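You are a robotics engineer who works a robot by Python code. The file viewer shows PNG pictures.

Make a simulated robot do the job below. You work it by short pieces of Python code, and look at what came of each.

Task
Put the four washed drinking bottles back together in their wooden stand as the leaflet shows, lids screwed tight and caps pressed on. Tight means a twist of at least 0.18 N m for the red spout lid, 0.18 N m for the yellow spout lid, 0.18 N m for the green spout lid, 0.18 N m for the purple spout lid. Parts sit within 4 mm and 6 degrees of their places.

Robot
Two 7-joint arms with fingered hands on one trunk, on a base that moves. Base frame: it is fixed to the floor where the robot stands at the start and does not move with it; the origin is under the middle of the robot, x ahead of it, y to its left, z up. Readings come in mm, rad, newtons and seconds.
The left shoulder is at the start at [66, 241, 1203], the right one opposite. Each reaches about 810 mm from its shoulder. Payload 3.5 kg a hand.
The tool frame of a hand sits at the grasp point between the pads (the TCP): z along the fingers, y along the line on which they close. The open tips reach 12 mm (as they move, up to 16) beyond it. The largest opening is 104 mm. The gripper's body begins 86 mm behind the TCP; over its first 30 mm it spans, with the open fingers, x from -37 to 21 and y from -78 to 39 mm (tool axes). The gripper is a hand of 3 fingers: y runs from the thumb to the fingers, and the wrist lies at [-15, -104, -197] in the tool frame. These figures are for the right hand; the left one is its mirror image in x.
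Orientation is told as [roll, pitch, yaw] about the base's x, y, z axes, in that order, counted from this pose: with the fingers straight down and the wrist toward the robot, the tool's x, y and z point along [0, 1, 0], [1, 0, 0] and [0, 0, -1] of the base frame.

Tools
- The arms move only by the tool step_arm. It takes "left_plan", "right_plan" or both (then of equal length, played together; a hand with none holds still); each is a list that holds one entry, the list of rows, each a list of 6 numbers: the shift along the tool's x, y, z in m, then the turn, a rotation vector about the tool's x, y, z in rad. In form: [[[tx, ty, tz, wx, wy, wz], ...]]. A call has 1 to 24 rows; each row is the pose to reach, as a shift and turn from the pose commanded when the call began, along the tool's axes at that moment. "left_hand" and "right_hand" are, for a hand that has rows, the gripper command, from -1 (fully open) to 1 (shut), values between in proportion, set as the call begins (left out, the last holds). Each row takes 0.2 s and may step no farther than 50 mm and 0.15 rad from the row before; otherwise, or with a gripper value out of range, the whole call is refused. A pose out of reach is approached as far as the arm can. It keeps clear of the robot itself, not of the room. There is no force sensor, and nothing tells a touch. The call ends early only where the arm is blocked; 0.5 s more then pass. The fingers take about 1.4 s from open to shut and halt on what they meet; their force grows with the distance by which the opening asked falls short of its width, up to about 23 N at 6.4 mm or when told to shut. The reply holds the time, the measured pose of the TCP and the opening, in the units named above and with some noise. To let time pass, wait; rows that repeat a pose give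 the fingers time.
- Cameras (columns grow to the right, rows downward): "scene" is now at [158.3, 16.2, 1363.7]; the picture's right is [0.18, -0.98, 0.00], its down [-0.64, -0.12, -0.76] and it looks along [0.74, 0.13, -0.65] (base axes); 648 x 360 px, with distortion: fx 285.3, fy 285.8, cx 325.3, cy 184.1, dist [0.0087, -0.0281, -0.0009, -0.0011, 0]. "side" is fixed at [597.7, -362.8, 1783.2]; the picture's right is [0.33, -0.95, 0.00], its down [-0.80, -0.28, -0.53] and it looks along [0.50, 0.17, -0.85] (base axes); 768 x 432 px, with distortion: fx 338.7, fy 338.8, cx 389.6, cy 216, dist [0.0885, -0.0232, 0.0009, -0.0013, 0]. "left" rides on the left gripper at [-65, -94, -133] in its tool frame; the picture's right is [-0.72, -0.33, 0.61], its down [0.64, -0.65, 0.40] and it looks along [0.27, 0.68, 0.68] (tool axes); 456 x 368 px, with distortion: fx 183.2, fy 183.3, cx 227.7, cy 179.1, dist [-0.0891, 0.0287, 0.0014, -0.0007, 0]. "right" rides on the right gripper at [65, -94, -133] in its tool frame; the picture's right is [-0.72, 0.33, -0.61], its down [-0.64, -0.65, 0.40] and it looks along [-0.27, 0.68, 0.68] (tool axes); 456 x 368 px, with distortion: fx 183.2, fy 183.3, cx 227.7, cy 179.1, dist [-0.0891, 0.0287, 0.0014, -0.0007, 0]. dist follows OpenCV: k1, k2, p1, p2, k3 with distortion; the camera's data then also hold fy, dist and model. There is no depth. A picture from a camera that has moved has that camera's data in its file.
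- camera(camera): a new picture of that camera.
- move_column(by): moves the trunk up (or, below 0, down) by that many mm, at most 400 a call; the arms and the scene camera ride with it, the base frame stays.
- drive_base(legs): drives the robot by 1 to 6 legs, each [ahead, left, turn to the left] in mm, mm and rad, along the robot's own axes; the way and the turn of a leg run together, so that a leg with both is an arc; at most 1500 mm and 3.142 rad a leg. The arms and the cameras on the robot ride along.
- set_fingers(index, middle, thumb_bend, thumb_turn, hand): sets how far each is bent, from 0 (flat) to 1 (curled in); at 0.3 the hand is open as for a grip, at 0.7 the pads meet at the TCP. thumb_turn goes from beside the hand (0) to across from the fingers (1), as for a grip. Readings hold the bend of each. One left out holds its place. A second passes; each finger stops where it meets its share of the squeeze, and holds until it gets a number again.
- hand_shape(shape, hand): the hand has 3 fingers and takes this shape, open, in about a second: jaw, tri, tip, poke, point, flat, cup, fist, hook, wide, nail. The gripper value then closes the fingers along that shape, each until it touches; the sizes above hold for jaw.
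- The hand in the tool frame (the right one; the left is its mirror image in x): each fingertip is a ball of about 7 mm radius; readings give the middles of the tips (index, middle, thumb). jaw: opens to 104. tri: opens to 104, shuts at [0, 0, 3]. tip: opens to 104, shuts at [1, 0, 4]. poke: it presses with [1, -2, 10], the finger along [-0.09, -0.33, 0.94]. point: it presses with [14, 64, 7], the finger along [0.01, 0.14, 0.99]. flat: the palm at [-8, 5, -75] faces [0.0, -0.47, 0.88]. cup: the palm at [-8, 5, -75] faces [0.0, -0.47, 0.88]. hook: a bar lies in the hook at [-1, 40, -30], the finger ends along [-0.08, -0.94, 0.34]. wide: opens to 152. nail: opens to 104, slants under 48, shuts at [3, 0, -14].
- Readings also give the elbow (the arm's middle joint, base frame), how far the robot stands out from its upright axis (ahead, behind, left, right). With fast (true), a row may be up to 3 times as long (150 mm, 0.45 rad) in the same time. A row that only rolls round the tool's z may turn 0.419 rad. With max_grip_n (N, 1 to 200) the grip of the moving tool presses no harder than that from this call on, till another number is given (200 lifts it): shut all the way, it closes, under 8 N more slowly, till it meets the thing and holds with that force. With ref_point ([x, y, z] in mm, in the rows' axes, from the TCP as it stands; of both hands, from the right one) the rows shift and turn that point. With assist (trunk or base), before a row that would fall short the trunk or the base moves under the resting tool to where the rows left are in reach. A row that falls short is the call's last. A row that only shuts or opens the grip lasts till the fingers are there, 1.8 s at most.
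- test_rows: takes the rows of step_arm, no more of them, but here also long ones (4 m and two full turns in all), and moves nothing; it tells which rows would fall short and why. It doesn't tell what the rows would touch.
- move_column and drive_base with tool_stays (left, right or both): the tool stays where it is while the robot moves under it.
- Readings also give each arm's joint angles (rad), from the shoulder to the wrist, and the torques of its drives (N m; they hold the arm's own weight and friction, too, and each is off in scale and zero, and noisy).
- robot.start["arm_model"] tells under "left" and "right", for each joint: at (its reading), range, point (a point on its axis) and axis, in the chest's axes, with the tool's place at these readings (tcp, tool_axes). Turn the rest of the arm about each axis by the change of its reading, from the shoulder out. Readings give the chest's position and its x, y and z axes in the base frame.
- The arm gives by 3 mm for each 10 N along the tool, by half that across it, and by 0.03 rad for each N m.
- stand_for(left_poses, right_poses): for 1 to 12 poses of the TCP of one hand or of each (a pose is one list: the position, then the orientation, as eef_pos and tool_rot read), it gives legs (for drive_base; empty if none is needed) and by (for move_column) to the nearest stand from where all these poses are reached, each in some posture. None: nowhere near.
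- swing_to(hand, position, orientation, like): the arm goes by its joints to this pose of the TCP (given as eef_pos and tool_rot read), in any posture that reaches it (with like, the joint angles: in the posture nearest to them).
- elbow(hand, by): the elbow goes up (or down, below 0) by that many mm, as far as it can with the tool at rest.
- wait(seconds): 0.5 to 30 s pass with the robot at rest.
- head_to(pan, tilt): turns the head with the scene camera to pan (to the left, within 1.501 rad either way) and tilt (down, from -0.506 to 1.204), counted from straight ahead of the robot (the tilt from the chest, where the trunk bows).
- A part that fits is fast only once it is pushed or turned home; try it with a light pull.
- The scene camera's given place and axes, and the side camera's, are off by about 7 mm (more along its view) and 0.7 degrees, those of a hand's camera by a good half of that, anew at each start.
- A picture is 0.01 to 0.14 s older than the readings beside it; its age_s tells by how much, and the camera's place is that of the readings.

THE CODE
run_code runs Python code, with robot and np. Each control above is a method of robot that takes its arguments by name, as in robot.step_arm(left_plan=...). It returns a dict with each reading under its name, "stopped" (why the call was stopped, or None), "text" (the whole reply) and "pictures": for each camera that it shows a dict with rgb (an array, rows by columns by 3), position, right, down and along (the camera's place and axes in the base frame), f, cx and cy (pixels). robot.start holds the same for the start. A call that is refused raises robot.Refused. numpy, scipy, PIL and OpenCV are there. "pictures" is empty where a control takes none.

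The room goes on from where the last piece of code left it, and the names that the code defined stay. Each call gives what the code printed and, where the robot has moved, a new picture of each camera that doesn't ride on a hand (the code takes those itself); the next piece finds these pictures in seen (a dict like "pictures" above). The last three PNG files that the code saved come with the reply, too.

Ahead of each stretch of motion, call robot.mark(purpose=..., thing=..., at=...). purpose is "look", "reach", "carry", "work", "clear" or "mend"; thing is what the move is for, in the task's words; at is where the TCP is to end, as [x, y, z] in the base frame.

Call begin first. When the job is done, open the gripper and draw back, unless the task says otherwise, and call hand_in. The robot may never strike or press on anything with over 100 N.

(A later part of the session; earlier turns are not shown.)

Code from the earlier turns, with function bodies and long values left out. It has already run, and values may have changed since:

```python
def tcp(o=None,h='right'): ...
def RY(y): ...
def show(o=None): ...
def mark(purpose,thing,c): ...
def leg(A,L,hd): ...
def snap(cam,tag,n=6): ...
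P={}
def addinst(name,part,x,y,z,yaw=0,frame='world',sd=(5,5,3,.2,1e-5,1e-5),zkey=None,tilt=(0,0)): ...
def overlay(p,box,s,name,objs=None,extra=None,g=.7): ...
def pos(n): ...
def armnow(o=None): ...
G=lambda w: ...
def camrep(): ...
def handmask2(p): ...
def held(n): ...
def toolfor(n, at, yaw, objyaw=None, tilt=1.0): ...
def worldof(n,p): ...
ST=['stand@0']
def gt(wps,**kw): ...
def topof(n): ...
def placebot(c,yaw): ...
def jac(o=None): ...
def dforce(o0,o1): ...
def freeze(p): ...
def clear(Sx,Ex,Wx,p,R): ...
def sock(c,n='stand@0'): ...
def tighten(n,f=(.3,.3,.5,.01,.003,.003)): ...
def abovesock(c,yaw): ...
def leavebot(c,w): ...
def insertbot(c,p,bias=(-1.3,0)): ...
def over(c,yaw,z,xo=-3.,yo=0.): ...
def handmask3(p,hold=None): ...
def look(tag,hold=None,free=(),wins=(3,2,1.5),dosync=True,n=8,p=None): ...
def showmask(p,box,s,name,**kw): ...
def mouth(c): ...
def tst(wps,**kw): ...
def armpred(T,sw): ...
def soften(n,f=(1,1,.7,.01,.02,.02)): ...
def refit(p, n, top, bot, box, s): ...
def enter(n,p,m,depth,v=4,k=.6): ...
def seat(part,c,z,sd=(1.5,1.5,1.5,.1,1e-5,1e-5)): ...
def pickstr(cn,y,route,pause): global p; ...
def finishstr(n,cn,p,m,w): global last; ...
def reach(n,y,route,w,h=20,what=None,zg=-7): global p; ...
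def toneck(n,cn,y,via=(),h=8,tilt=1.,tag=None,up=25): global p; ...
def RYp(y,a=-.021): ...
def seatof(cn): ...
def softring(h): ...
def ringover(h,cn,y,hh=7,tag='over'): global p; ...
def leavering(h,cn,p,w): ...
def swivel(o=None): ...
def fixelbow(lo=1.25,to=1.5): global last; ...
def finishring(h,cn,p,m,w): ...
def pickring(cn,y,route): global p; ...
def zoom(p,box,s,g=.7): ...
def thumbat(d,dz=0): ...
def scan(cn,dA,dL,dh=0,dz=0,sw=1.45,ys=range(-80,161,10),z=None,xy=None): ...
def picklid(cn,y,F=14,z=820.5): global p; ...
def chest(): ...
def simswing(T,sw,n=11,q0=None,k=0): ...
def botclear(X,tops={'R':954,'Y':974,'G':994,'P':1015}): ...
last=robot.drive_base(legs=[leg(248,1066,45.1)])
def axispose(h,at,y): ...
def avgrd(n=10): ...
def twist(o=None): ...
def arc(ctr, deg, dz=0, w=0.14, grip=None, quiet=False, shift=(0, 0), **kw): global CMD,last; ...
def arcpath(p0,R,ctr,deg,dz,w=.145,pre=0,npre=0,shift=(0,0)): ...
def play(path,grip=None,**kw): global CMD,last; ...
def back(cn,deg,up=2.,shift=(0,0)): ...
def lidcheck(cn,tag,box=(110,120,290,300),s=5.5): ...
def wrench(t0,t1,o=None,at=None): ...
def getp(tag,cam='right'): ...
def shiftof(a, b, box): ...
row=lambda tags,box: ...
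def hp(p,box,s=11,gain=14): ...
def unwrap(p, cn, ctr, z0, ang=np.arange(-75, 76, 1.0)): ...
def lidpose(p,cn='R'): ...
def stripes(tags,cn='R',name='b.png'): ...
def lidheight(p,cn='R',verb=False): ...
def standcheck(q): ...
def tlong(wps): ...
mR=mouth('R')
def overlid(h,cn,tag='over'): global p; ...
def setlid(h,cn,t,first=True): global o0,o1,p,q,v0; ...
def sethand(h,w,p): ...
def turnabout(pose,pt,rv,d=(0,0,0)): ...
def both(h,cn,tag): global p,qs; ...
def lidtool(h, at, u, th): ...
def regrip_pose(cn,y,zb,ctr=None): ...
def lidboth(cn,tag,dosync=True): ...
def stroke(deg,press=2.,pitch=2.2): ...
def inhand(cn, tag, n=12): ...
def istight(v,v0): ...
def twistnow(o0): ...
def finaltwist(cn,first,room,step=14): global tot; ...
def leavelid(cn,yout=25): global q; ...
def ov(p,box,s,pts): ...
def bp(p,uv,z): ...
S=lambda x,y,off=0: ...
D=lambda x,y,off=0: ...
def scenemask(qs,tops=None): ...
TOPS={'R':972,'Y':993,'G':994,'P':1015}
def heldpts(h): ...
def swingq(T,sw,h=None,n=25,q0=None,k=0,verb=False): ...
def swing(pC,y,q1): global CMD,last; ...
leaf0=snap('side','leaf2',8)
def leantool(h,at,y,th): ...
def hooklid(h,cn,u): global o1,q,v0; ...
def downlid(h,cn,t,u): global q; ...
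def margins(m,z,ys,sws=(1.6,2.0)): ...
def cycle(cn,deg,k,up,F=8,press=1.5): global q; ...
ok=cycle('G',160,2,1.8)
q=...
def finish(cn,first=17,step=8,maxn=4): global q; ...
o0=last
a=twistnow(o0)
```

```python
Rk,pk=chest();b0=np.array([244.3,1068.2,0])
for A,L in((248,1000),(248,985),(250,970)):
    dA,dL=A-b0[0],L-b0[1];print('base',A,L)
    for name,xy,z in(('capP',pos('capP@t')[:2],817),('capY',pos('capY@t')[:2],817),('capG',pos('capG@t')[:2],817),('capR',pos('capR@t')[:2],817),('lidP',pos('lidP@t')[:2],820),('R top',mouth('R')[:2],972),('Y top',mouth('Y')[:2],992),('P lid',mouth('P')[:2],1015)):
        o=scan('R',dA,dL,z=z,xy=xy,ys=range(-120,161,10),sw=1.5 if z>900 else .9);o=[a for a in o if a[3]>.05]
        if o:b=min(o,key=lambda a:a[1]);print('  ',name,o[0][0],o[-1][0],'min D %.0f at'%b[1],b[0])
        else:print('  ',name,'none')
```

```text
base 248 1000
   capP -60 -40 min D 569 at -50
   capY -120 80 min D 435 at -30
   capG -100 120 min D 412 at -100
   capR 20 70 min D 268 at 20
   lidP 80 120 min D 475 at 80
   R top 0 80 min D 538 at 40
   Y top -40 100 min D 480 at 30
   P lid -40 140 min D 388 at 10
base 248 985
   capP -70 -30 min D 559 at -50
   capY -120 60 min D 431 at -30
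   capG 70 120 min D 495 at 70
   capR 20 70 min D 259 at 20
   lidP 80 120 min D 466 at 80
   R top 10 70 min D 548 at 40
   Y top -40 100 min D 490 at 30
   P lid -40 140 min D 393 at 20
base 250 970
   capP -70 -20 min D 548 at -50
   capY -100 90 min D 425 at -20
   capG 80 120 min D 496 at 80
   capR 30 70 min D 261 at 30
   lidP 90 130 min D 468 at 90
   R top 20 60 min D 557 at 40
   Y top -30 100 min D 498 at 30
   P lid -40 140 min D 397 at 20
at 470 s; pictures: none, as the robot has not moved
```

```python
n='lidP@t';y=30;mark('reach','purple spout lid',over(pos(n),y,821))
last=robot.drive_base(legs=[leg(248,987,45.1)]);CMD=tcp();show();armnow()
gt([((915,960,1050),40),((895,880,1025),40)],v=44,rnd=30,grip=G(2*P['lidP.ro']+13))
d=reach(n,y,[],2*P['lidP.ro']+13,h=10,what='purple spout lid',zg=-18)
if d<3.5: h=picklid('P',y,F=14)
s1=snap('side','leaf3',8);print('leaflet shift px',shiftof(leaf0,s1,(300,100,335,190)))
```

```text
t 471.8 stop None tcp [ 930.7 1037.4 1053.7] yaw 24.8 z-axis [-0.001 -0.    -1.   ] w 70.1 elbow [ 732.  725. 1240.] base [247.4 982.6] 45.1 chest z 1207.8
   q [ 2.168  1.328 -1.97   1.831  1.189 -1.185  0.932] tau [ 6.97 -4.56  5.47 -1.48 -0.2   0.26  0.11]
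   swivel 1.56 D 399 clear {'up': 234, 'fore': 147, 'hand': 110, 'cam': 104, 'wall': 153, 'shelf': 86}
t 473.3 stop None tcp [ 895.7  882.4 1027. ] yaw 40.2 z-axis [-0.002 -0.003 -1.   ] w 70.4 elbow [ 629.  612. 1163.] base [247.4 982.2] 45.1 chest z 1206.7
   q [ 2.215  1.904 -1.871  1.984  1.375 -1.18   0.195] tau [ 2.46 -6.63  5.23 -0.48  0.14  0.31  0.17]
   swivel 1.22 D 366 clear {'up': 293, 'fore': 178, 'hand': 95, 'cam': 102, 'wall': 171, 'shelf': 112}
t 475.6 stop None tcp [790.6 685.8 849.9] yaw 30.1 z-axis [-0.001 -0.001 -1.   ] w 70.4 elbow [ 462.  561. 1164.] base [247.5 982.3] 45.1 chest z 1208.2
   q [ 1.813  2.457 -2.129  1.936  1.506 -0.529 -0.325] tau [-2.27 -1.52  4.54  0.18  0.29  0.36  0.17]
   swivel 1.67 D 377 clear {'up': 316, 'fore': 288, 'hand': 237, 'cam': 230, 'wall': 289, 'shelf': 304}
lidPpre/right 234 rms 0.46 dpic [-0.454  0.188  1.227  0.608 -0.911  2.727]
lidP@t x=791.2(0.2) y=682.4(0.2) z=804.4(1.0)
   sync: actual-cmd [1.29 2.46 1.43] [1.  1.8 1.1]  reading-actual [-0.08 -0.62  0.7 ]
moved [0.244 0.996 0.   ]
t 476.8 stop None tcp [787.6 686.4 820.3] yaw 30.0 z-axis [ 0.011  0.007 -1.   ] w 70.4 elbow [ 484.  561. 1173.] base [247.3 982.2] 45.1 chest z 1207.2
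   q [ 1.752  2.381 -2.241  1.878  1.576 -0.344 -0.368] tau [-2.79 -0.59  4.65  0.56  0.38  0.29  0.13]
lag [-3.413  0.841 -0.2  ]
   grip t 478.1 w 52.7 [[5.4, 33.0, 4.8], [-10.8, 34.5, 4.0], [0.4, -33.5, 3.3]] None
t 479.6 stop None tcp [789.1 684.7 864.6] yaw 30.0 z-axis [ 0.009  0.007 -1.   ] w 50.9 elbow [ 477.  560. 1210.] base [247.4 982.2] 45.1 chest z 1208.6
   q [ 1.607  2.403 -2.08   1.962  1.644 -0.38  -0.342] tau [-2.25  0.98  4.44 -0.53  0.4   0.31  0.11]
[[5.4, 31.5, 4.0], [-12.5, 32.7, 4.0], [0.4, -33.5, 3.3]]
lidPlift/right 217 rms 0.53 dpic [ 0.205 -0.386  0.104  1.74   0.727  2.472]
   poor fit: {'stand@0': 0.73}
lidP@h x=-3.7(0.2) y=-0.5(0.6) z=14.7(0.9) ax=0.0210(17.4) ay=-0.0041(12.6)
   held pts,rms (52, np.float64(0.3154208093506581))
   sync: actual-cmd [-1.05 -1.15 -1.13] [2.4 1.4 0.3]  reading-actual [-0.89  0.31  0.23]
leaflet shift px [-0.021 -0.029]
at 480 s; pictures: scene, side, b.png, a.png
```

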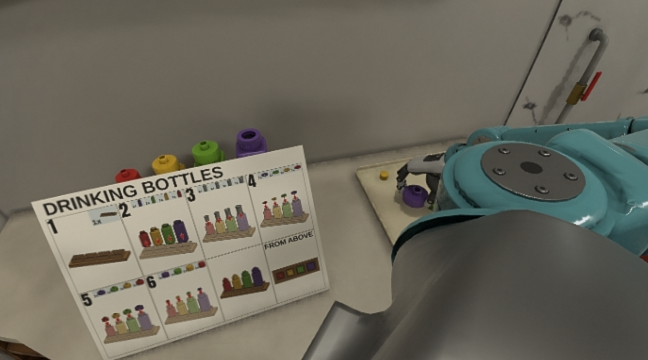

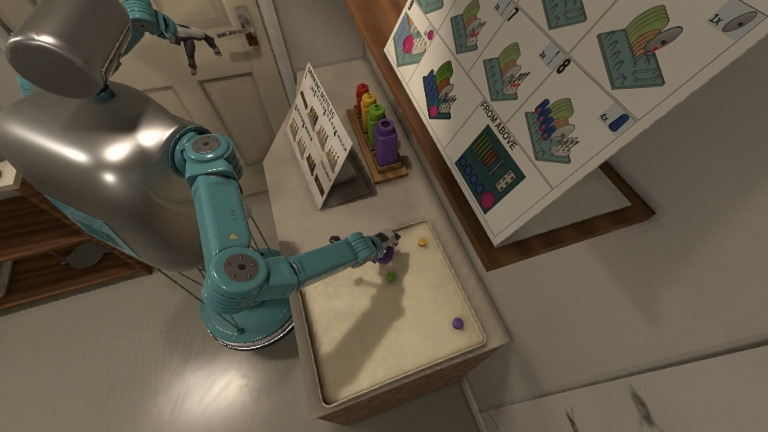

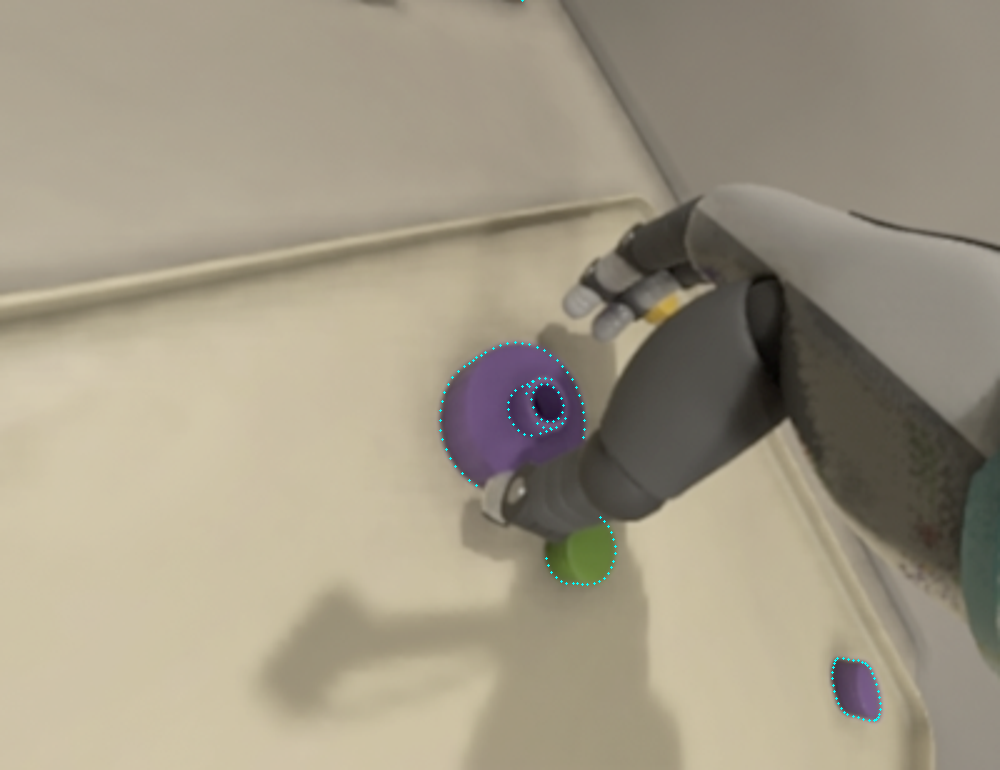

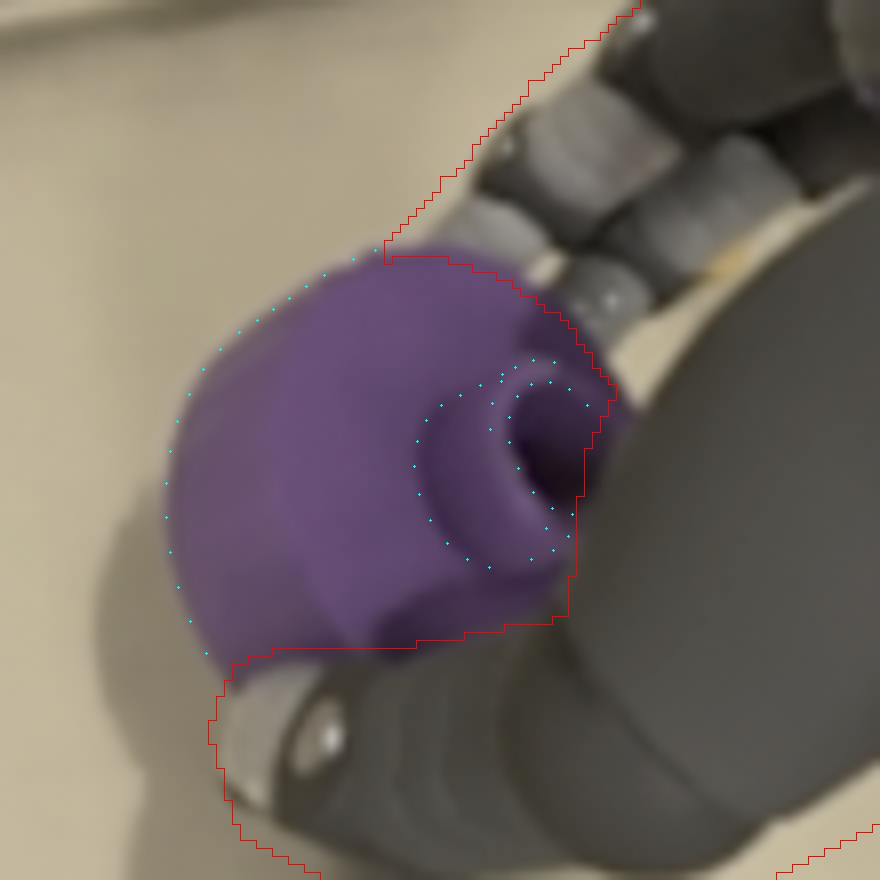

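```python
m=mouth('P')
for tp,y in(([924,1035,1066],96),([920,1020,1070],90),([915,990,1065],85)):
    for sw in(1.5,1.6):
        q1,c_=swingq((np.array(tp,float),RY(y)),sw,h);print(tp,sw,q1.round(2),c_)
margins(m,1015,(100,60,30,0,-30,-50,-62),sws=(1.55,1.8))
for sw in(.8,1.0,1.3,1.6,2.0):print(sw,[min(armpred((over(m,yy,1014),RY(yy)),sw)[1][k] for k in('up','fore')) for yy in(100,60,30,0,-30,-60)],[armpred((over(m,yy,1014),RY(yy)),sw)[1]['shelf'] for yy in(100,30)])
```

```text
[924, 1035, 1066] 1.5 [ 2.02  1.26 -1.81  1.32  2.14 -1.23 -0.9 ] {'up': 218, 'fore': 169, 'hand': 109, 'cam': 96, 'wall': 47, 'shelf': 74, 'bot': 0, 'low': 45, 'tipleaf': 114, 'tipwall': 78, 'up-tilt': -3}
[924, 1035, 1066] 1.6 [ 2.19  1.24 -2.06  1.32  2.23 -1.18 -0.94] {'up': 226, 'fore': 159, 'hand': 102, 'cam': 87, 'wall': 47, 'shelf': 74, 'bot': 0, 'low': 39, 'tipleaf': 114, 'tipwall': 84, 'up-tilt': -5}
[920, 1020, 1070] 1.5 [ 2.15  1.33 -1.94  1.42  2.1  -1.18 -0.78] {'up': 235, 'fore': 163, 'hand': 99, 'cam': 89, 'wall': 61, 'shelf': 70, 'bot': 6, 'low': 44, 'tipleaf': 108, 'tipwall': 87, 'up-tilt': -3}
[920, 1020, 1070] 1.6 [ 2.37  1.3  -2.23  1.42  2.19 -1.12 -0.82] {'up': 243, 'fore': 148, 'hand': 91, 'cam': 76, 'wall': 61, 'shelf': 70, 'bot': 0, 'low': 36, 'tipleaf': 108, 'tipwall': 91, 'up-tilt': -7}
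[915, 990, 1065] 1.5 [ 2.46  1.42 -2.26  1.52  2.07 -1.13 -0.71] {'up': 254, 'fore': 149, 'hand': 85, 'cam': 80, 'wall': 76, 'shelf': 75, 'bot': 12, 'low': 37, 'tipleaf': 101, 'tipwall': 96, 'up-tilt': -7}
[915, 990, 1065] 1.6 [ 2.71  1.37 -2.58  1.52  2.16 -1.07 -0.75] {'up': 258, 'fore': 129, 'hand': 75, 'cam': 62, 'wall': 76, 'shelf': 75, 'bot': 2, 'low': 25, 'tipleaf': 101, 'tipwall': 96, 'up-tilt': -11}
100 (array([ 1.81,  1.22, -1.72,  1.28,  2.16, -1.17, -1.02]), np.float64(0.7)) (array([ 2.17,  1.16, -2.25,  1.28,  2.41, -1.05, -1.14]), np.float64(0.31))
60 (array([ 1.92,  1.37, -1.81,  1.68,  1.58, -0.9 ,  0.06]), np.float64(0.75)) (array([ 2.51,  1.26, -2.56,  1.68,  1.76, -0.71,  0.03]), np.float64(0.01))
30 (array([ 1.86,  1.34, -1.74,  1.84,  1.12, -1.1 ,  0.88]), np.float64(0.68)) (array([ 2.45,  1.24, -2.48,  1.84,  1.21, -0.91,  0.98]), np.float64(0.09))
0 (array([ 1.77,  1.2 , -1.64,  1.83,  0.95, -1.47,  1.45]), np.float64(0.53)) (array([ 2.23,  1.13, -2.22,  1.83,  1.08, -1.3 ,  1.56]), np.float64(0.34))
-30 (array([ 1.73,  1.02, -1.59,  1.67,  0.98, -1.8 ,  1.88]), np.float64(0.2)) (array([ 2.05,  0.98, -2.04,  1.67,  1.15, -1.64,  1.98]), np.float64(0.37))
-50 (array([ 1.72,  0.91, -1.58,  1.49,  1.05, -1.96,  2.13]), np.float64(0.05)) (array([ 1.97,  0.87, -1.97,  1.49,  1.25, -1.8 ,  2.21]), np.float64(0.21))
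-62 (array([ 1.71,  0.84, -1.58,  1.36,  1.1 , -2.03,  2.27]), np.float64(-0.03)) (array([ 1.93,  0.81, -1.94,  1.36,  1.32, -1.88,  2.34]), np.float64(0.13))
0.8 [92, 81, 60, 37, 20, 18] [126, 126]
1.0 [110, 97, 77, 58, 41, 37] [126, 126]
1.3 [132, 116, 99, 87, 78, 74] [126, 126]
1.6 [148, 127, 112, 110, 110, 110] [117, 120]
2.0 [162, 133, 115, 111, 114, 129] [73, 66]
at 480 s; pictures: none, as the robot has not moved
```

```python
T,u=leantool(h,m+[0,0,11.5],100,6);print(u,armpred(T,1.6))
bk=[((850,760,925),48),((912,920,1052),76),((924,1000,1062),90)]
r=tst(bk+[((926,1120,1060),70),(over(mR,45,1030),45)]);print(r,tlong(bk+[T]+[(over(m,yy,1015),yy) for yy in np.linspace(100,-58,9)]))
if 'every row' in r[1]:
    gt(bk+[(T[0]+[0,-6,24],T[1])],v=44,rnd=35)
    if last['right_joint angles'][0]>.8:
        fixelbow(1.4,1.6)
        gt([(T[0]+[0,0,10],T[1]),T],v=12,rnd=6);t=overlid(h,'P')
```

```text
[0.417 0.909] (512, {'up': 195, 'fore': 160, 'hand': 124, 'cam': 123, 'wall': 31, 'shelf': 100})
(19, 'every row is in reach') every row is in reach
t 482.5 stop None tcp [ 922.9 1044.3 1056.2] yaw 100.1 z-axis [-0.039 -0.077 -0.996] w 50.2 elbow [ 755.  777. 1216.] base [247.4 982.2] 45.1 chest z 1209.9
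   q [ 1.716  1.157 -1.412  1.197  1.995 -1.417 -0.901] tau [ 8.76  0.32  4.73 -0.16  0.6   0.12  0.15]
   swivel 1.35 D 512 clear {'up': 183, 'fore': 160, 'hand': 132, 'cam': 139, 'wall': 33, 'shelf': 77}
   swivel 1.60 D 512 clear {'up': 204, 'fore': 175, 'hand': 132, 'cam': 139, 'wall': 33, 'shelf': 77}
t 485.0 stop None tcp [ 924.7 1048.3 1033.1] yaw 100.0 z-axis [-0.041 -0.079 -0.996] w 50.2 elbow [ 756.  780. 1241.] base [247.4 982.2] 45.1 chest z 1207.7
   q [ 1.997  1.14  -1.922  1.201  2.218 -1.246 -0.993] tau [ 8.44 -3.16  4.73 -1.67  0.71  0.1   0.1 ]
   swivel 1.63 D 511 clear {'up': 196, 'fore': 161, 'hand': 124, 'cam': 121, 'wall': 32, 'shelf': 98}
lidPover/right 600 rms 0.52 dpic [ 1.306  0.418  0.776  0.925  2.374 -1.595]
   poor fit: {'botG@s': 0.64, 'lidG@s': 1.11}
lidP@h x=-3.6(0.3) y=-0.8(0.5) z=14.3(0.6) yaw=-0.0000(10.0) ax=0.0211(15.2) ay=-0.0291(13.3)
   held pts,rms (47, np.float64(0.47069110357834465))
   sync: actual-cmd [ 0.61  0.24 -1.16] [-5.1 -7.2 -0.4]  reading-actual [-0.1  -0.36 -0.97]
offset [ 0.64  -0.131 10.805] [0.061 0.104 0.993]
at 485 s; pictures: scene, side, a.png
```

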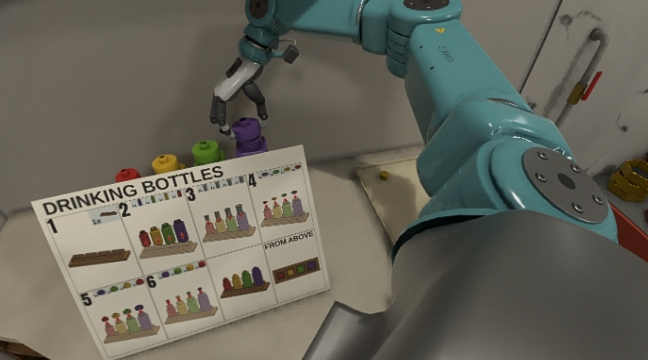

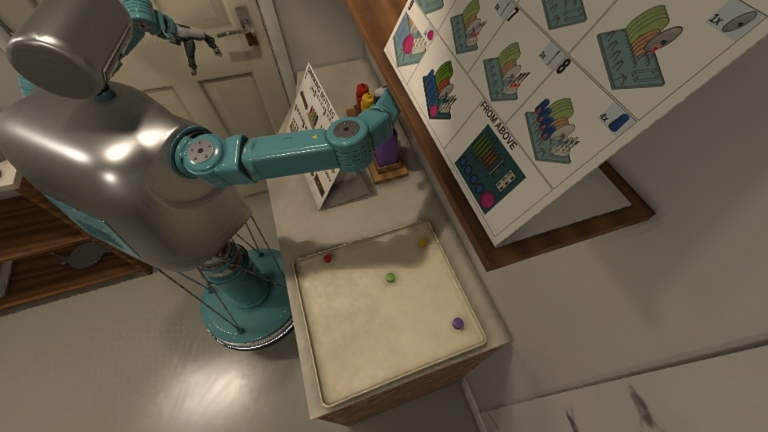

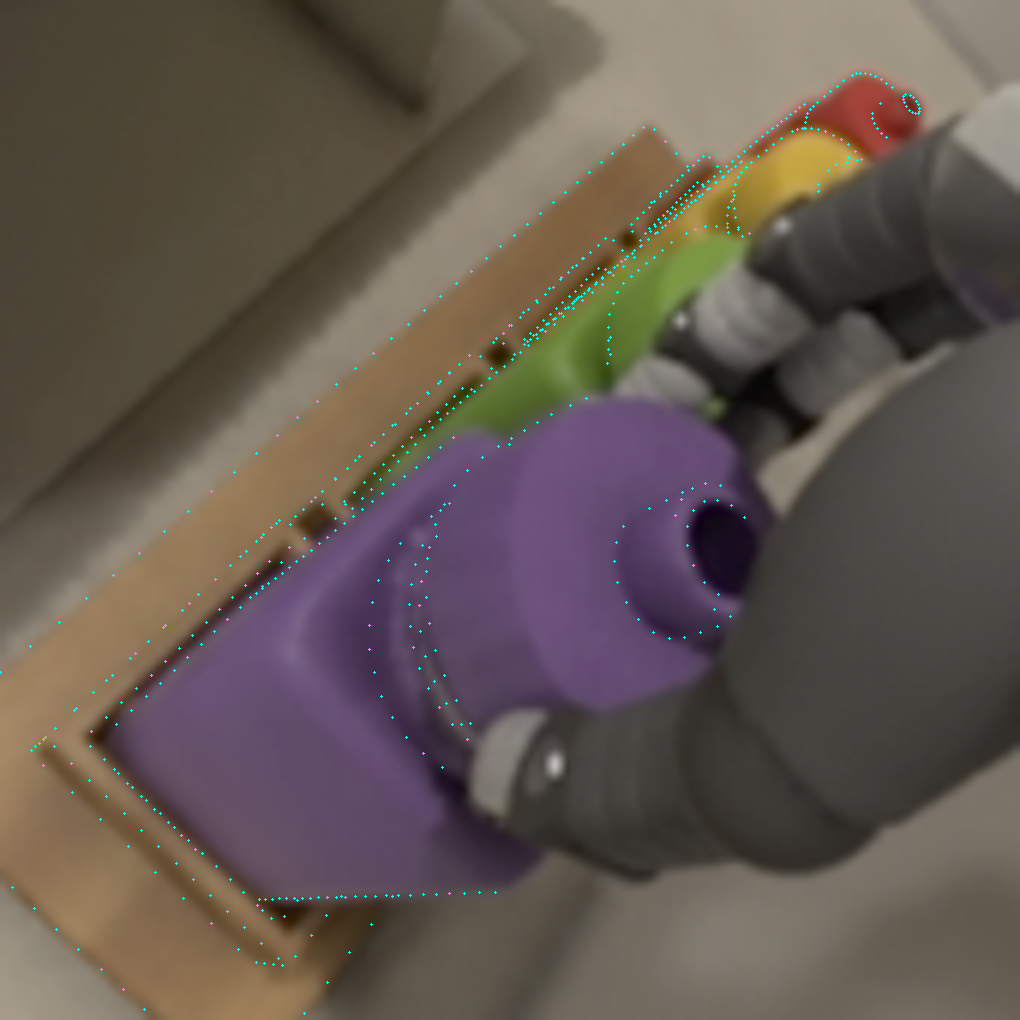

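```python
P[h+'.ay']=-.02
print(hooklid(h,'P',u))
```

```text
t 487.1 stop None tcp [ 922.1 1048.1 1020.8] yaw 99.8 z-axis [ 0.011  0.024 -1.   ] w 50.9 elbow [ 748.  753. 1227.] base [247.4 982.2] 45.1 chest z 1207.7
   q [ 1.953  1.239 -1.892  1.314  2.227 -1.115 -1.047] tau [ 7.83 -3.15  5.22 -1.18  0.69  0.16  0.18]
   swivel 1.61 D 495 clear {'up': 207, 'fore': 152, 'hand': 112, 'cam': 96, 'wall': 43, 'shelf': 114}
lag [-1.097  1.765  1.158] [[5.4, 31.5, 4.0], [-10.7, 33.1, 4.6], [-0.3, -34.3, 3.0]] [-0.54  0.64 -0.44 -0.04 -0.07 -0.12]
lidPin/right 597 rms 0.54 dpic [ 1.146 -0.131  0.013  1.413  2.175 -2.169]
   poor fit: {'lidG@s': 1.09}
lidP@h x=-3.4(0.3) y=-0.7(0.6) z=14.2(0.8) yaw=-0.0000(10.0) ax=0.0182(18.3) ay=-0.0207(16.3)
   held pts,rms (50, np.float64(0.42555500226753823))
offset [-0.876 -0.478 -2.697] [ 0.003 -0.004  1.   ] slip [ 0.194  0.087 -0.029]
t 488.1 stop None tcp [ 922.7 1047.2 1016. ] yaw 99.8 z-axis [ 0.012  0.024 -1.   ] w 51.0 elbow [ 748.  751. 1225.] base [247.4 982.2] 45.1 chest z 1207.8
   q [ 1.939  1.239 -1.888  1.314  2.229 -1.107 -1.054] tau [ 6.43 -1.88  3.52 -0.9   0.19 -0.28  0.16]
lag [-0.788  0.99   3.461] force [0.337 1.993 2.983] [[5.4, 31.5, 4.0], [-10.7, 33.1, 4.6], [-0.3, -34.3, 3.0]]
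lidPin2/right 579 rms 0.51 dpic [ 0.749 -0.028  0.15   1.368  0.859 -2.671]
   poor fit: {'lidG@s': 1.07}
lidP@h x=-2.9(0.4) y=-0.6(0.5) z=14.0(0.8) yaw=-0.0000(10.0) ax=0.0254(20.4) ay=-0.0546(17.0)
   held pts,rms (47, np.float64(0.39549712070749005))
offset [-1.124 -0.865 -6.419] [0.034 0.007 0.999] slip [ 0.668  0.216 -0.319]
True
at 488 s; pictures: scene, side, a.png, b.png
```

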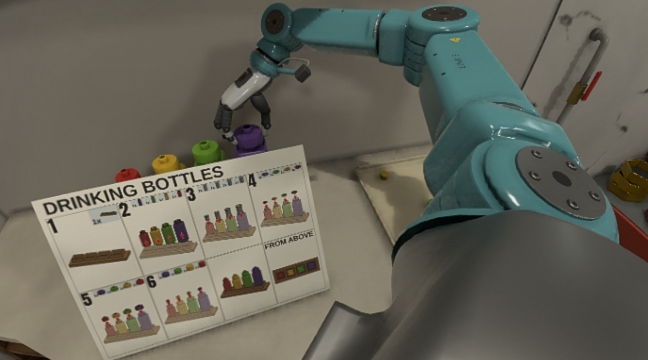

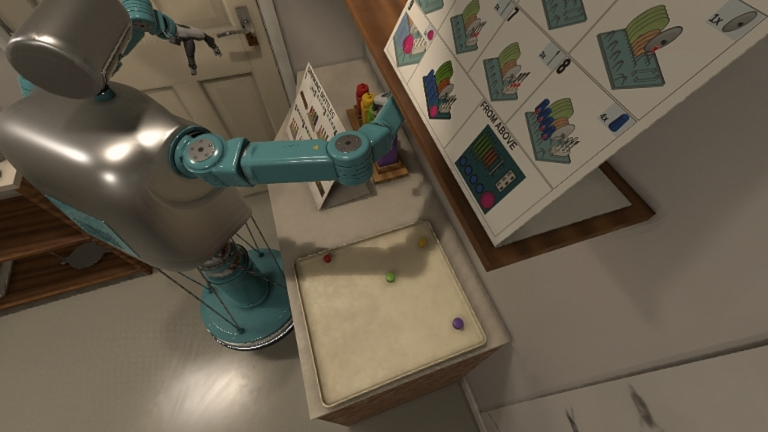

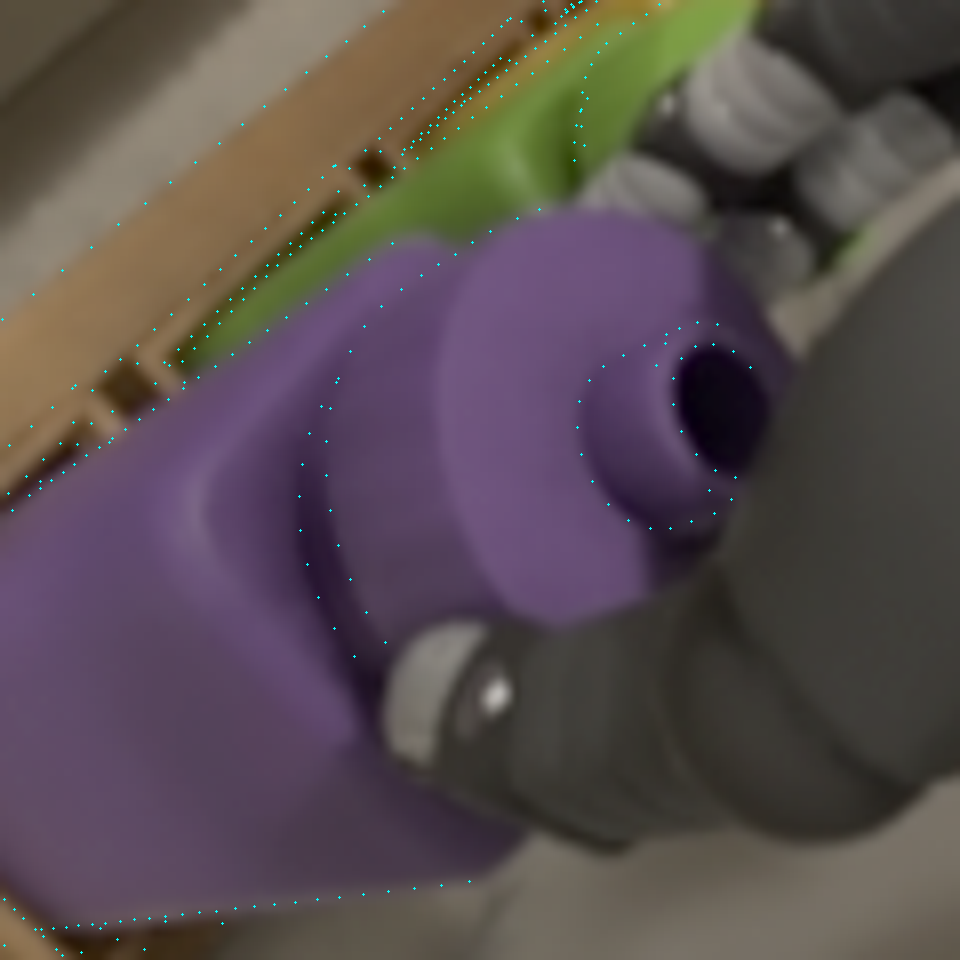

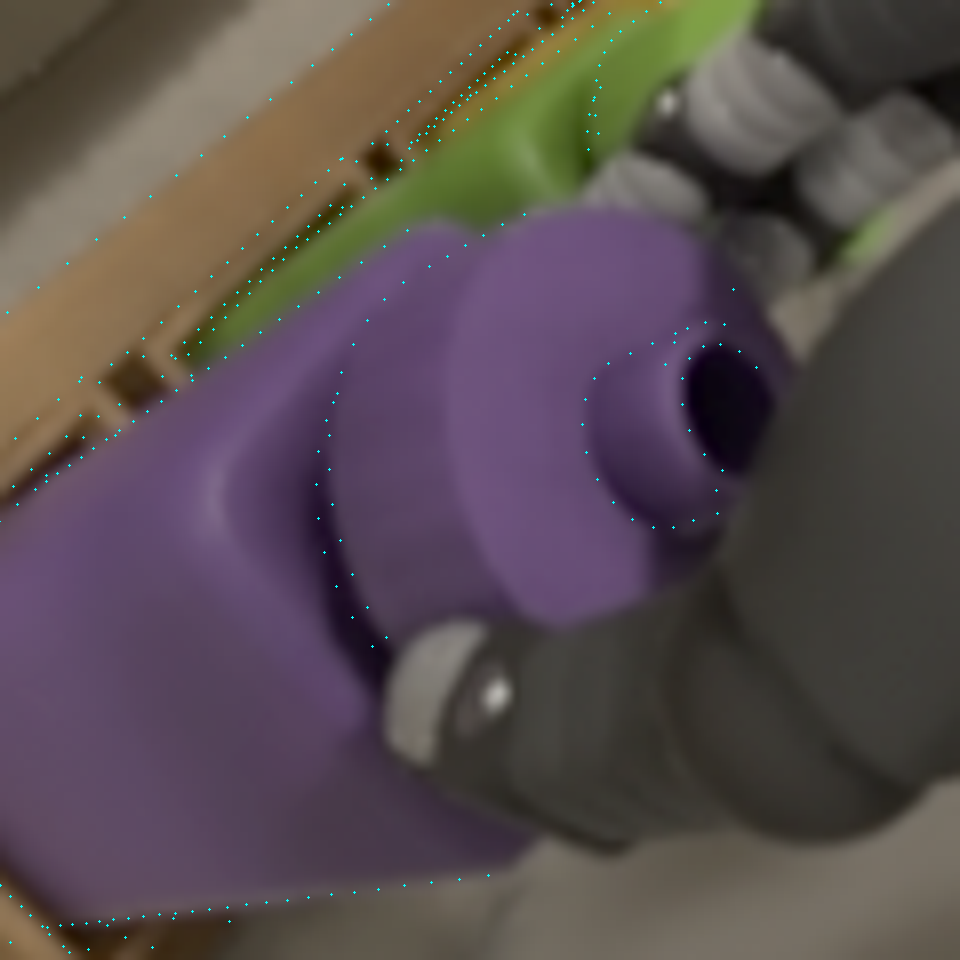

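```python
mark('work','purple spout lid',CMD[0]);ctr=CMD[0]+CMD[1]@held(h)[0]+[.2,.4,0];print(ctr-m)
l='lidP@s';addinst(l,'lidP',m[0],m[1],m[2]-7,sd=(1.5,1.5,3,.01,.015,.015));ST.append(l)
play(arcpath(*CMD,ctr,-157,-1.3,pre=.3,shift=(.2,.3)));ctr=ctr+[.2,.3,0]
q,v=inhand('P','lidPs1')
if swivel()[0]>1.45:ok=cycle('P',157,1,4.2)
```

```text
[ -0.429  -0.613 -10.293]
t 492.6 yaw -56.9 lag [-0.7  1.2  4.1] rot [ 3. -1.  2.] z 1015.6 tau [7.88, -2.14, 3.3, -1.57, 0.59, -0.35, 0.06] w 50.7 [[5.4, 31.5, 4.0], [-10.7, 33.1, 4.6], [-0.3, -34.3, 3.0]]
   swivel 1.86 D 481 clear {'up': 162, 'fore': 127, 'hand': 93, 'cam': 148, 'wall': 135, 'shelf': 88}
lidPs1/right 379 rms 0.61 dpic [ 0.277  1.706 -0.915  3.827 -2.898  1.788]
   poor fit: {'capR@t': 0.64, 'botG@s': 0.83, 'lidG@s': 0.72}
lidP@s x=925.1(0.3) y=1049.3(0.7) z=1001.3(1.1) ax=0.0056(13.3) ay=-0.0092(10.7)
botP@s x=925.9(0.2) y=1047.9(0.3) z=824.5(1.0) yaw=-0.0253(13.4)
   lid-mouth [-0.833  1.438 -7.642] in tool [-3.475 -1.221 13.191]
t 497.6 yaw 99.9 lag [-1.5  0.7 -0. ] rot [4. 5. 0.] z 1015.7 tau [7.51, -3.51, 5.13, -1.53, 0.81, 0.02, 0.07] w 69.0 [[6.2, 42.6, 4.0], [-12.2, 41.8, 3.9], [0.0, -44.8, 2.6]]
   swivel 1.63 D 496 clear {'up': 208, 'fore': 151, 'hand': 110, 'cam': 92, 'wall': 41, 'shelf': 114}
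lidPb1/right 583 rms 0.51 dpic [ 0.255 -0.282 -1.099 -0.231  0.36  -2.052]
   poor fit: {'lidR@s': 0.65, 'lidG@s': 1.1}
lidP@s x=925.7(0.3) y=1045.7(0.5) z=1002.6(0.7) ax=0.0017(9.8) ay=0.0020(10.5)
botP@s x=924.9(0.3) y=1045.3(0.4) z=824.5(1.0) yaw=-0.0554(12.5)
   lid-mouth [ 0.796  0.383 -6.33 ] in tool [-1.611 -1.592 14.076]
   grip t 499.0 w 53.5 [[5.8, 33.5, 4.5], [-11.5, 33.8, 4.2], [0.6, -35.5, 3.4]] None
t 503.6 yaw -57.4 lag [-2.   0.7  1.1] rot [-0.  2. -6.] z 1013.8 tau [8.76, -1.99, 3.85, -2.14, 0.04, -0.52, 0.16] w 52.7 [[5.8, 33.5, 4.5], [-11.5, 33.8, 4.2], [0.6, -35.5, 3.4]]
   swivel 1.85 D 483 clear {'up': 161, 'fore': 125, 'hand': 92, 'cam': 148, 'wall': 136, 'shelf': 90}
lidPs2/right 370 rms 0.60 dpic [ 0.897  1.169 -0.317  4.518 -2.517  2.808]
   poor fit: {'botG@s': 0.78, 'lidG@s': 0.74}
lidP@s x=925.6(0.3) y=1049.5(0.7) z=1000.0(1.0) ax=0.0063(13.2) ay=-0.0065(10.5)
botP@s x=926.5(0.2) y=1048.1(0.3) z=824.5(1.0) yaw=-0.0190(11.8)
   lid-mouth [-0.837  1.385 -8.938] in tool [-2.075 -0.977 14.238]
tight? False
at 504 s; pictures: scene, side, a.png
```

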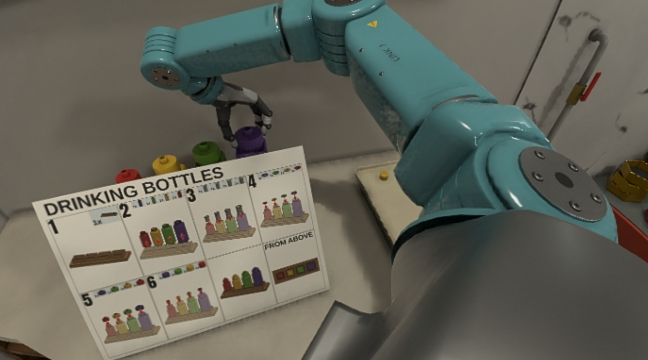

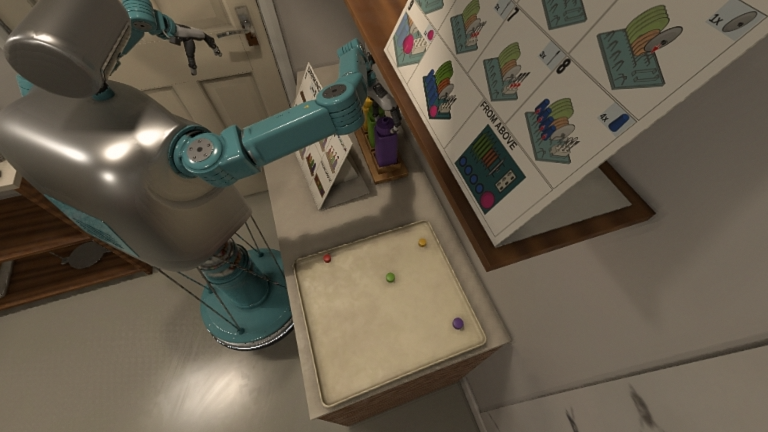

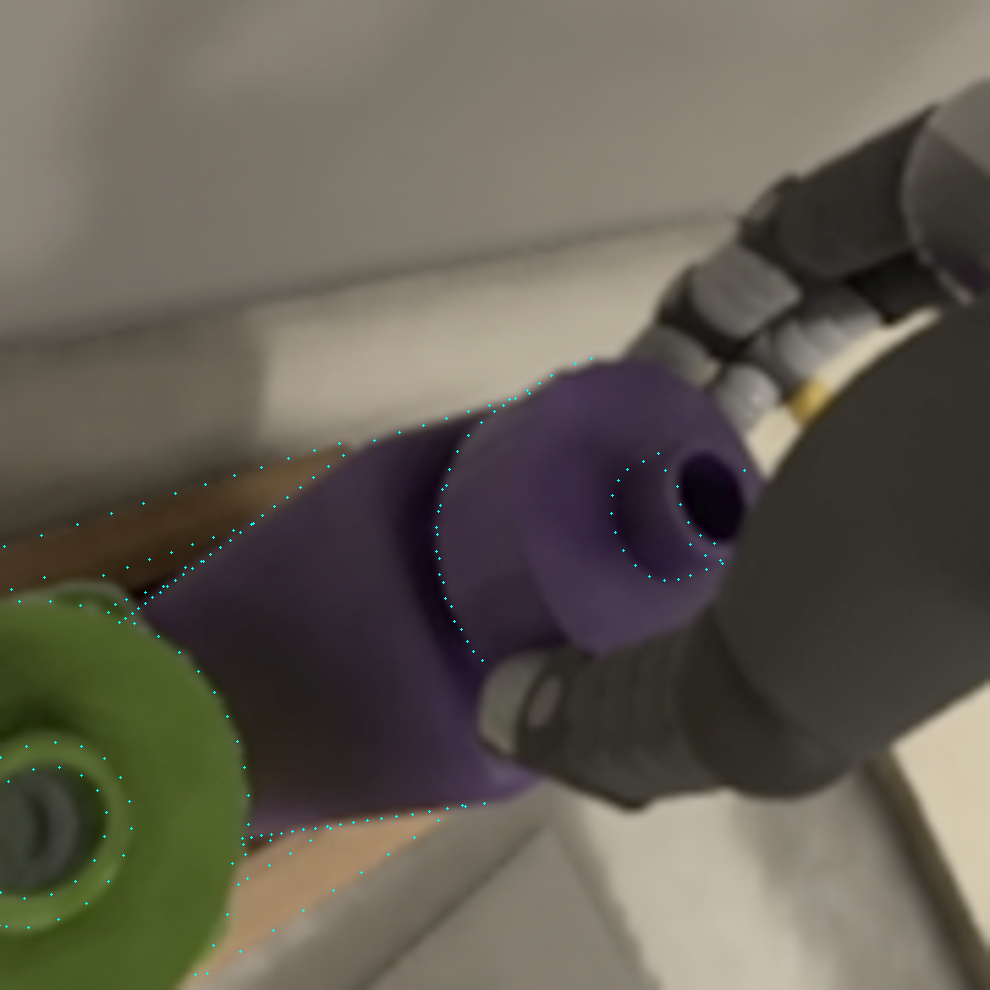

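```python
ctr=ctr+[.5,0,0];CMD=(CMD[0],CMD[1])
ok=cycle('P',157,2,2.)
if ok:
    back('P',142,up=1.8);q,v=inhand('P','lidPb3')
    o0=finaltwist('P',92,135,step=14);print('turned',tot)
    q,v=inhand('P','lidPs4');overlay(q,(110,120,290,300),5.5,'a.png',g=.7);standcheck(q)
```

```text
t 509.4 yaw 99.8 lag [-0.5  1.   0.6] rot [ 3.  7. -3.] z 1015.3 tau [8.1, -3.29, 5.0, -1.16, 0.63, 0.09, 0.21] w 71.1 [[6.1, 41.7, 4.3], [-11.0, 42.0, 4.2], [0.5, -44.3, 3.0]]
   swivel 1.62 D 497 clear {'up': 208, 'fore': 150, 'hand': 112, 'cam': 93, 'wall': 43, 'shelf': 115}
lidPb2/right 594 rms 0.50 dpic [ 0.54   0.637 -0.914 -1.893  1.152 -3.094]
   poor fit: {'botY@s': 0.62, 'lidG@s': 0.93}
lidP@s x=925.6(0.3) y=1045.8(0.5) z=1002.2(0.6) ax=-0.0009(9.5) ay=0.0005(10.0)
botP@s x=925.5(0.2) y=1046.2(0.3) z=824.5(1.0) yaw=-0.0484(9.7)
   lid-mouth [ 0.136 -0.411 -6.75 ] in tool [-1.307 -1.57  14.008]
   grip t 510.8 w 53.7 [[6.3, 32.6, 4.5], [-10.6, 33.1, 4.0], [0.9, -36.1, 2.4]] None
t 515.7 yaw -57.3 lag [-1.5  0.8  2. ] rot [-1.  3. -4.] z 1013.7 tau [8.53, -2.11, 3.87, -1.59, -0.01, -0.05, 0.22] w 53.1 [[6.3, 32.3, 3.4], [-10.6, 33.1, 4.0], [-1.3, -35.6, 2.3]]
   swivel 1.90 D 482 clear {'up': 165, 'fore': 125, 'hand': 92, 'cam': 148, 'wall': 135, 'shelf': 85}
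lidPs3/right 366 rms 0.60 dpic [ 0.201  1.768 -0.978  4.385 -3.091  3.299]
   poor fit: {'stand@0': 0.61, 'botG@s': 0.89, 'lidG@s': 0.74}
lidP@s x=926.0(0.3) y=1049.8(0.6) z=998.3(0.9) ax=0.0078(12.6) ay=-0.0033(10.1)
botP@s x=926.8(0.2) y=1048.7(0.3) z=824.5(1.0) yaw=-0.0117(12.0)
   lid-mouth [ -0.784   1.074 -10.595] in tool [-1.813 -1.506 14.724]
tight? False
t 521.0 yaw 85.0 lag [-1.3  0.7 -0.1] rot [-2.  7.  1.] z 1013.4 tau [7.2, -4.22, 5.53, -1.5, 0.62, 0.21, 0.12] w 69.9 [[6.3, 43.0, 3.3], [-10.2, 42.7, 3.5], [-0.8, -43.2, 2.6]]
   swivel 1.63 D 469 clear {'up': 224, 'fore': 143, 'hand': 106, 'cam': 74, 'wall': 70, 'shelf': 114}
lidPb3/right 700 rms 0.50 dpic [ 0.584 -1.625 -0.603  0.551  2.733 -2.496]
   poor fit: {'lidG@s': 0.88}
lidP@s x=925.2(0.3) y=1046.5(0.5) z=1001.0(0.7) ax=0.0048(9.5) ay=0.0007(10.7)
botP@s x=926.2(0.2) y=1047.3(0.2) z=824.5(1.0) yaw=-0.0409(9.2)
   lid-mouth [-1.003 -0.824 -7.917] in tool [-1.54  -1.589 13.334]
   grip t 522.5 w 49.4 [[5.8, 31.8, 4.3], [-11.4, 32.9, 4.3], [-0.1, -33.9, 2.8]] None
t 525.6 yaw -6.7 lag [-1.2  1.1  1.2] rot [1. 4. 6.] z 1012.9 tau [7.28, -2.55, 4.39, -2.05, -0.54, -0.25, 0.18] w 48.0 [[6.9, 32.0, 3.3], [-11.4, 32.9, 4.3], [-0.1, -33.9, 2.8]]
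   swivel 1.76 D 403 clear {'up': 204, 'fore': 108, 'hand': 76, 'cam': 72, 'wall': 177, 'shelf': 96}
   twist: wrench 0.05  joint7 0.04  give 6 mrad  thumb x -0.1 F [ 4.3 -2.  -1. ]
t 526.8 yaw -20.6 lag [-1.5  1.6  1.2] rot [-1.  3.  9.] z 1012.8 tau [7.71, -1.6, 4.24, -1.41, -0.11, -0.49, 0.31] w 47.3 [[6.9, 32.0, 3.3], [-11.4, 32.9, 4.3], [-2.4, -33.3, 3.0]]
   swivel 1.79 D 419 clear {'up': 190, 'fore': 109, 'hand': 78, 'cam': 86, 'wall': 174, 'shelf': 91}
   twist: wrench 0.16  joint7 0.20  give 9 mrad  thumb x -2.4 F [-2.5 -1.   0.8]
turned 106
lidPs4/right 669 rms 0.55 dpic [-1.833  0.12  -1.283  0.165  1.23   1.905]
   poor fit: {'botP@s': 0.61, 'lidY@s': 0.85}
lidP@s x=926.0(0.6) y=1049.0(0.6) z=998.0(1.2) ax=0.0035(13.3) ay=-0.0078(11.7)
botP@s x=925.0(0.2) y=1048.1(0.2) z=824.5(1.0) yaw=0.0259(11.4)
   lid-mouth [  0.916   0.845 -10.946] in tool [-3.579 -0.432 14.726]
   stand shift [ 0.  -0.1  0. ] yaw -0.0051 (255, np.float64(0.5388771501911492))
at 527 s; pictures: scene, side, a.png
```

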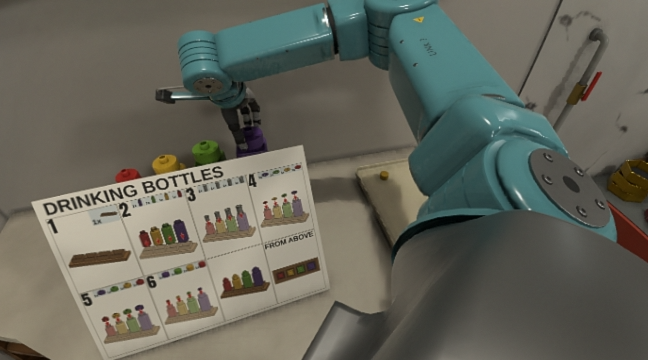

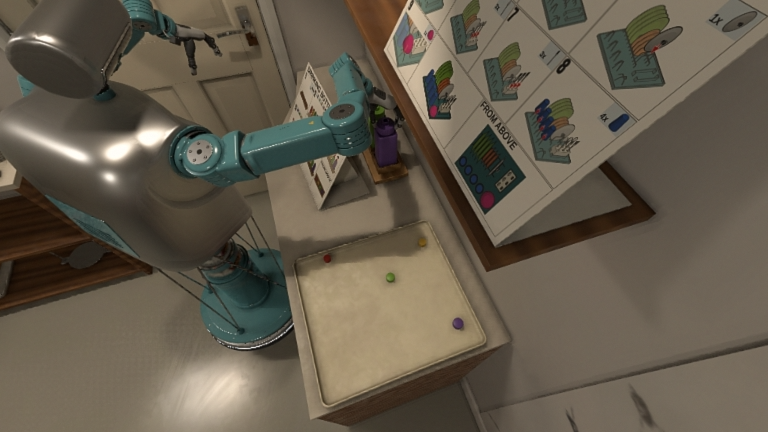

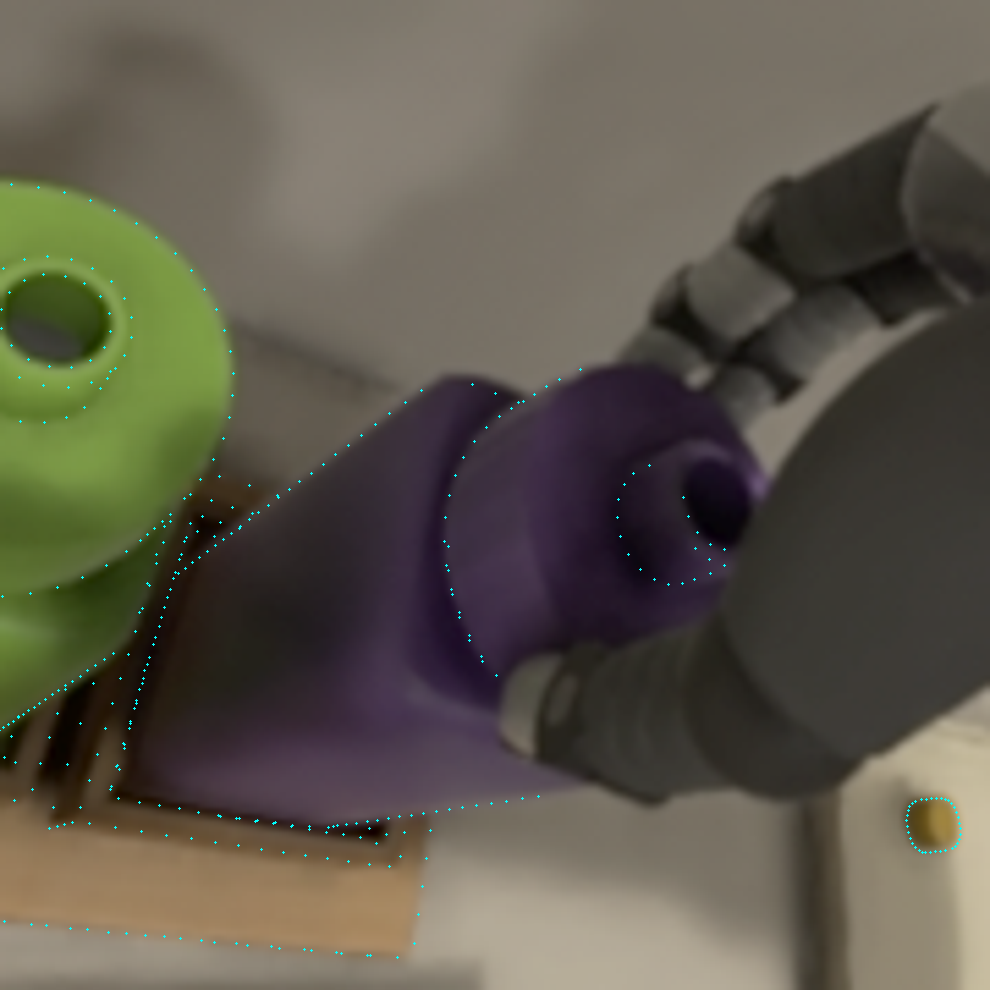

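```python
finish('P',10,step=6,maxn=3)
```

```text
t 527.7 yaw -30.0 lag [-0.7  0.9  2. ] rot [ 3.  2. 19.] z 1013.5 tau [7.73, -1.26, 3.65, -2.71, 0.18, -1.05, 0.59] w 47.3 [[6.7, 31.3, 3.6], [-10.1, 32.5, 3.1], [-4.1, -33.7, 3.4]]
   swivel 1.83 D 433 clear {'up': 184, 'fore': 110, 'hand': 81, 'cam': 101, 'wall': 167, 'shelf': 87}
   twist: wrench 0.50  joint7 0.56  give 19 mrad  thumb x -4.1 F [ 0.1 -1.1  0.2]
lidPs5/right 561 rms 0.61 dpic [-1.318  1.007 -0.984  4.955 -1.845  0.756]
   poor fit: {'stand@0': 0.66, 'botY@s': 0.71, 'botG@s': 0.83}
lidP@s x=926.0(0.5) y=1048.9(0.6) z=997.6(1.1) ax=0.0054(13.4) ay=-0.0065(11.4)
botP@s x=924.8(0.3) y=1049.1(0.3) z=824.5(1.0) yaw=0.0128(11.8)
   lid-mouth [  1.152  -0.169 -11.295] in tool [-4.006 -0.574 15.017]
   stand shift [-0.1  0.   0. ] yaw -0.0035 (209, np.float64(0.6361878654727229))
at 528 s; pictures: scene, side, a.png
```

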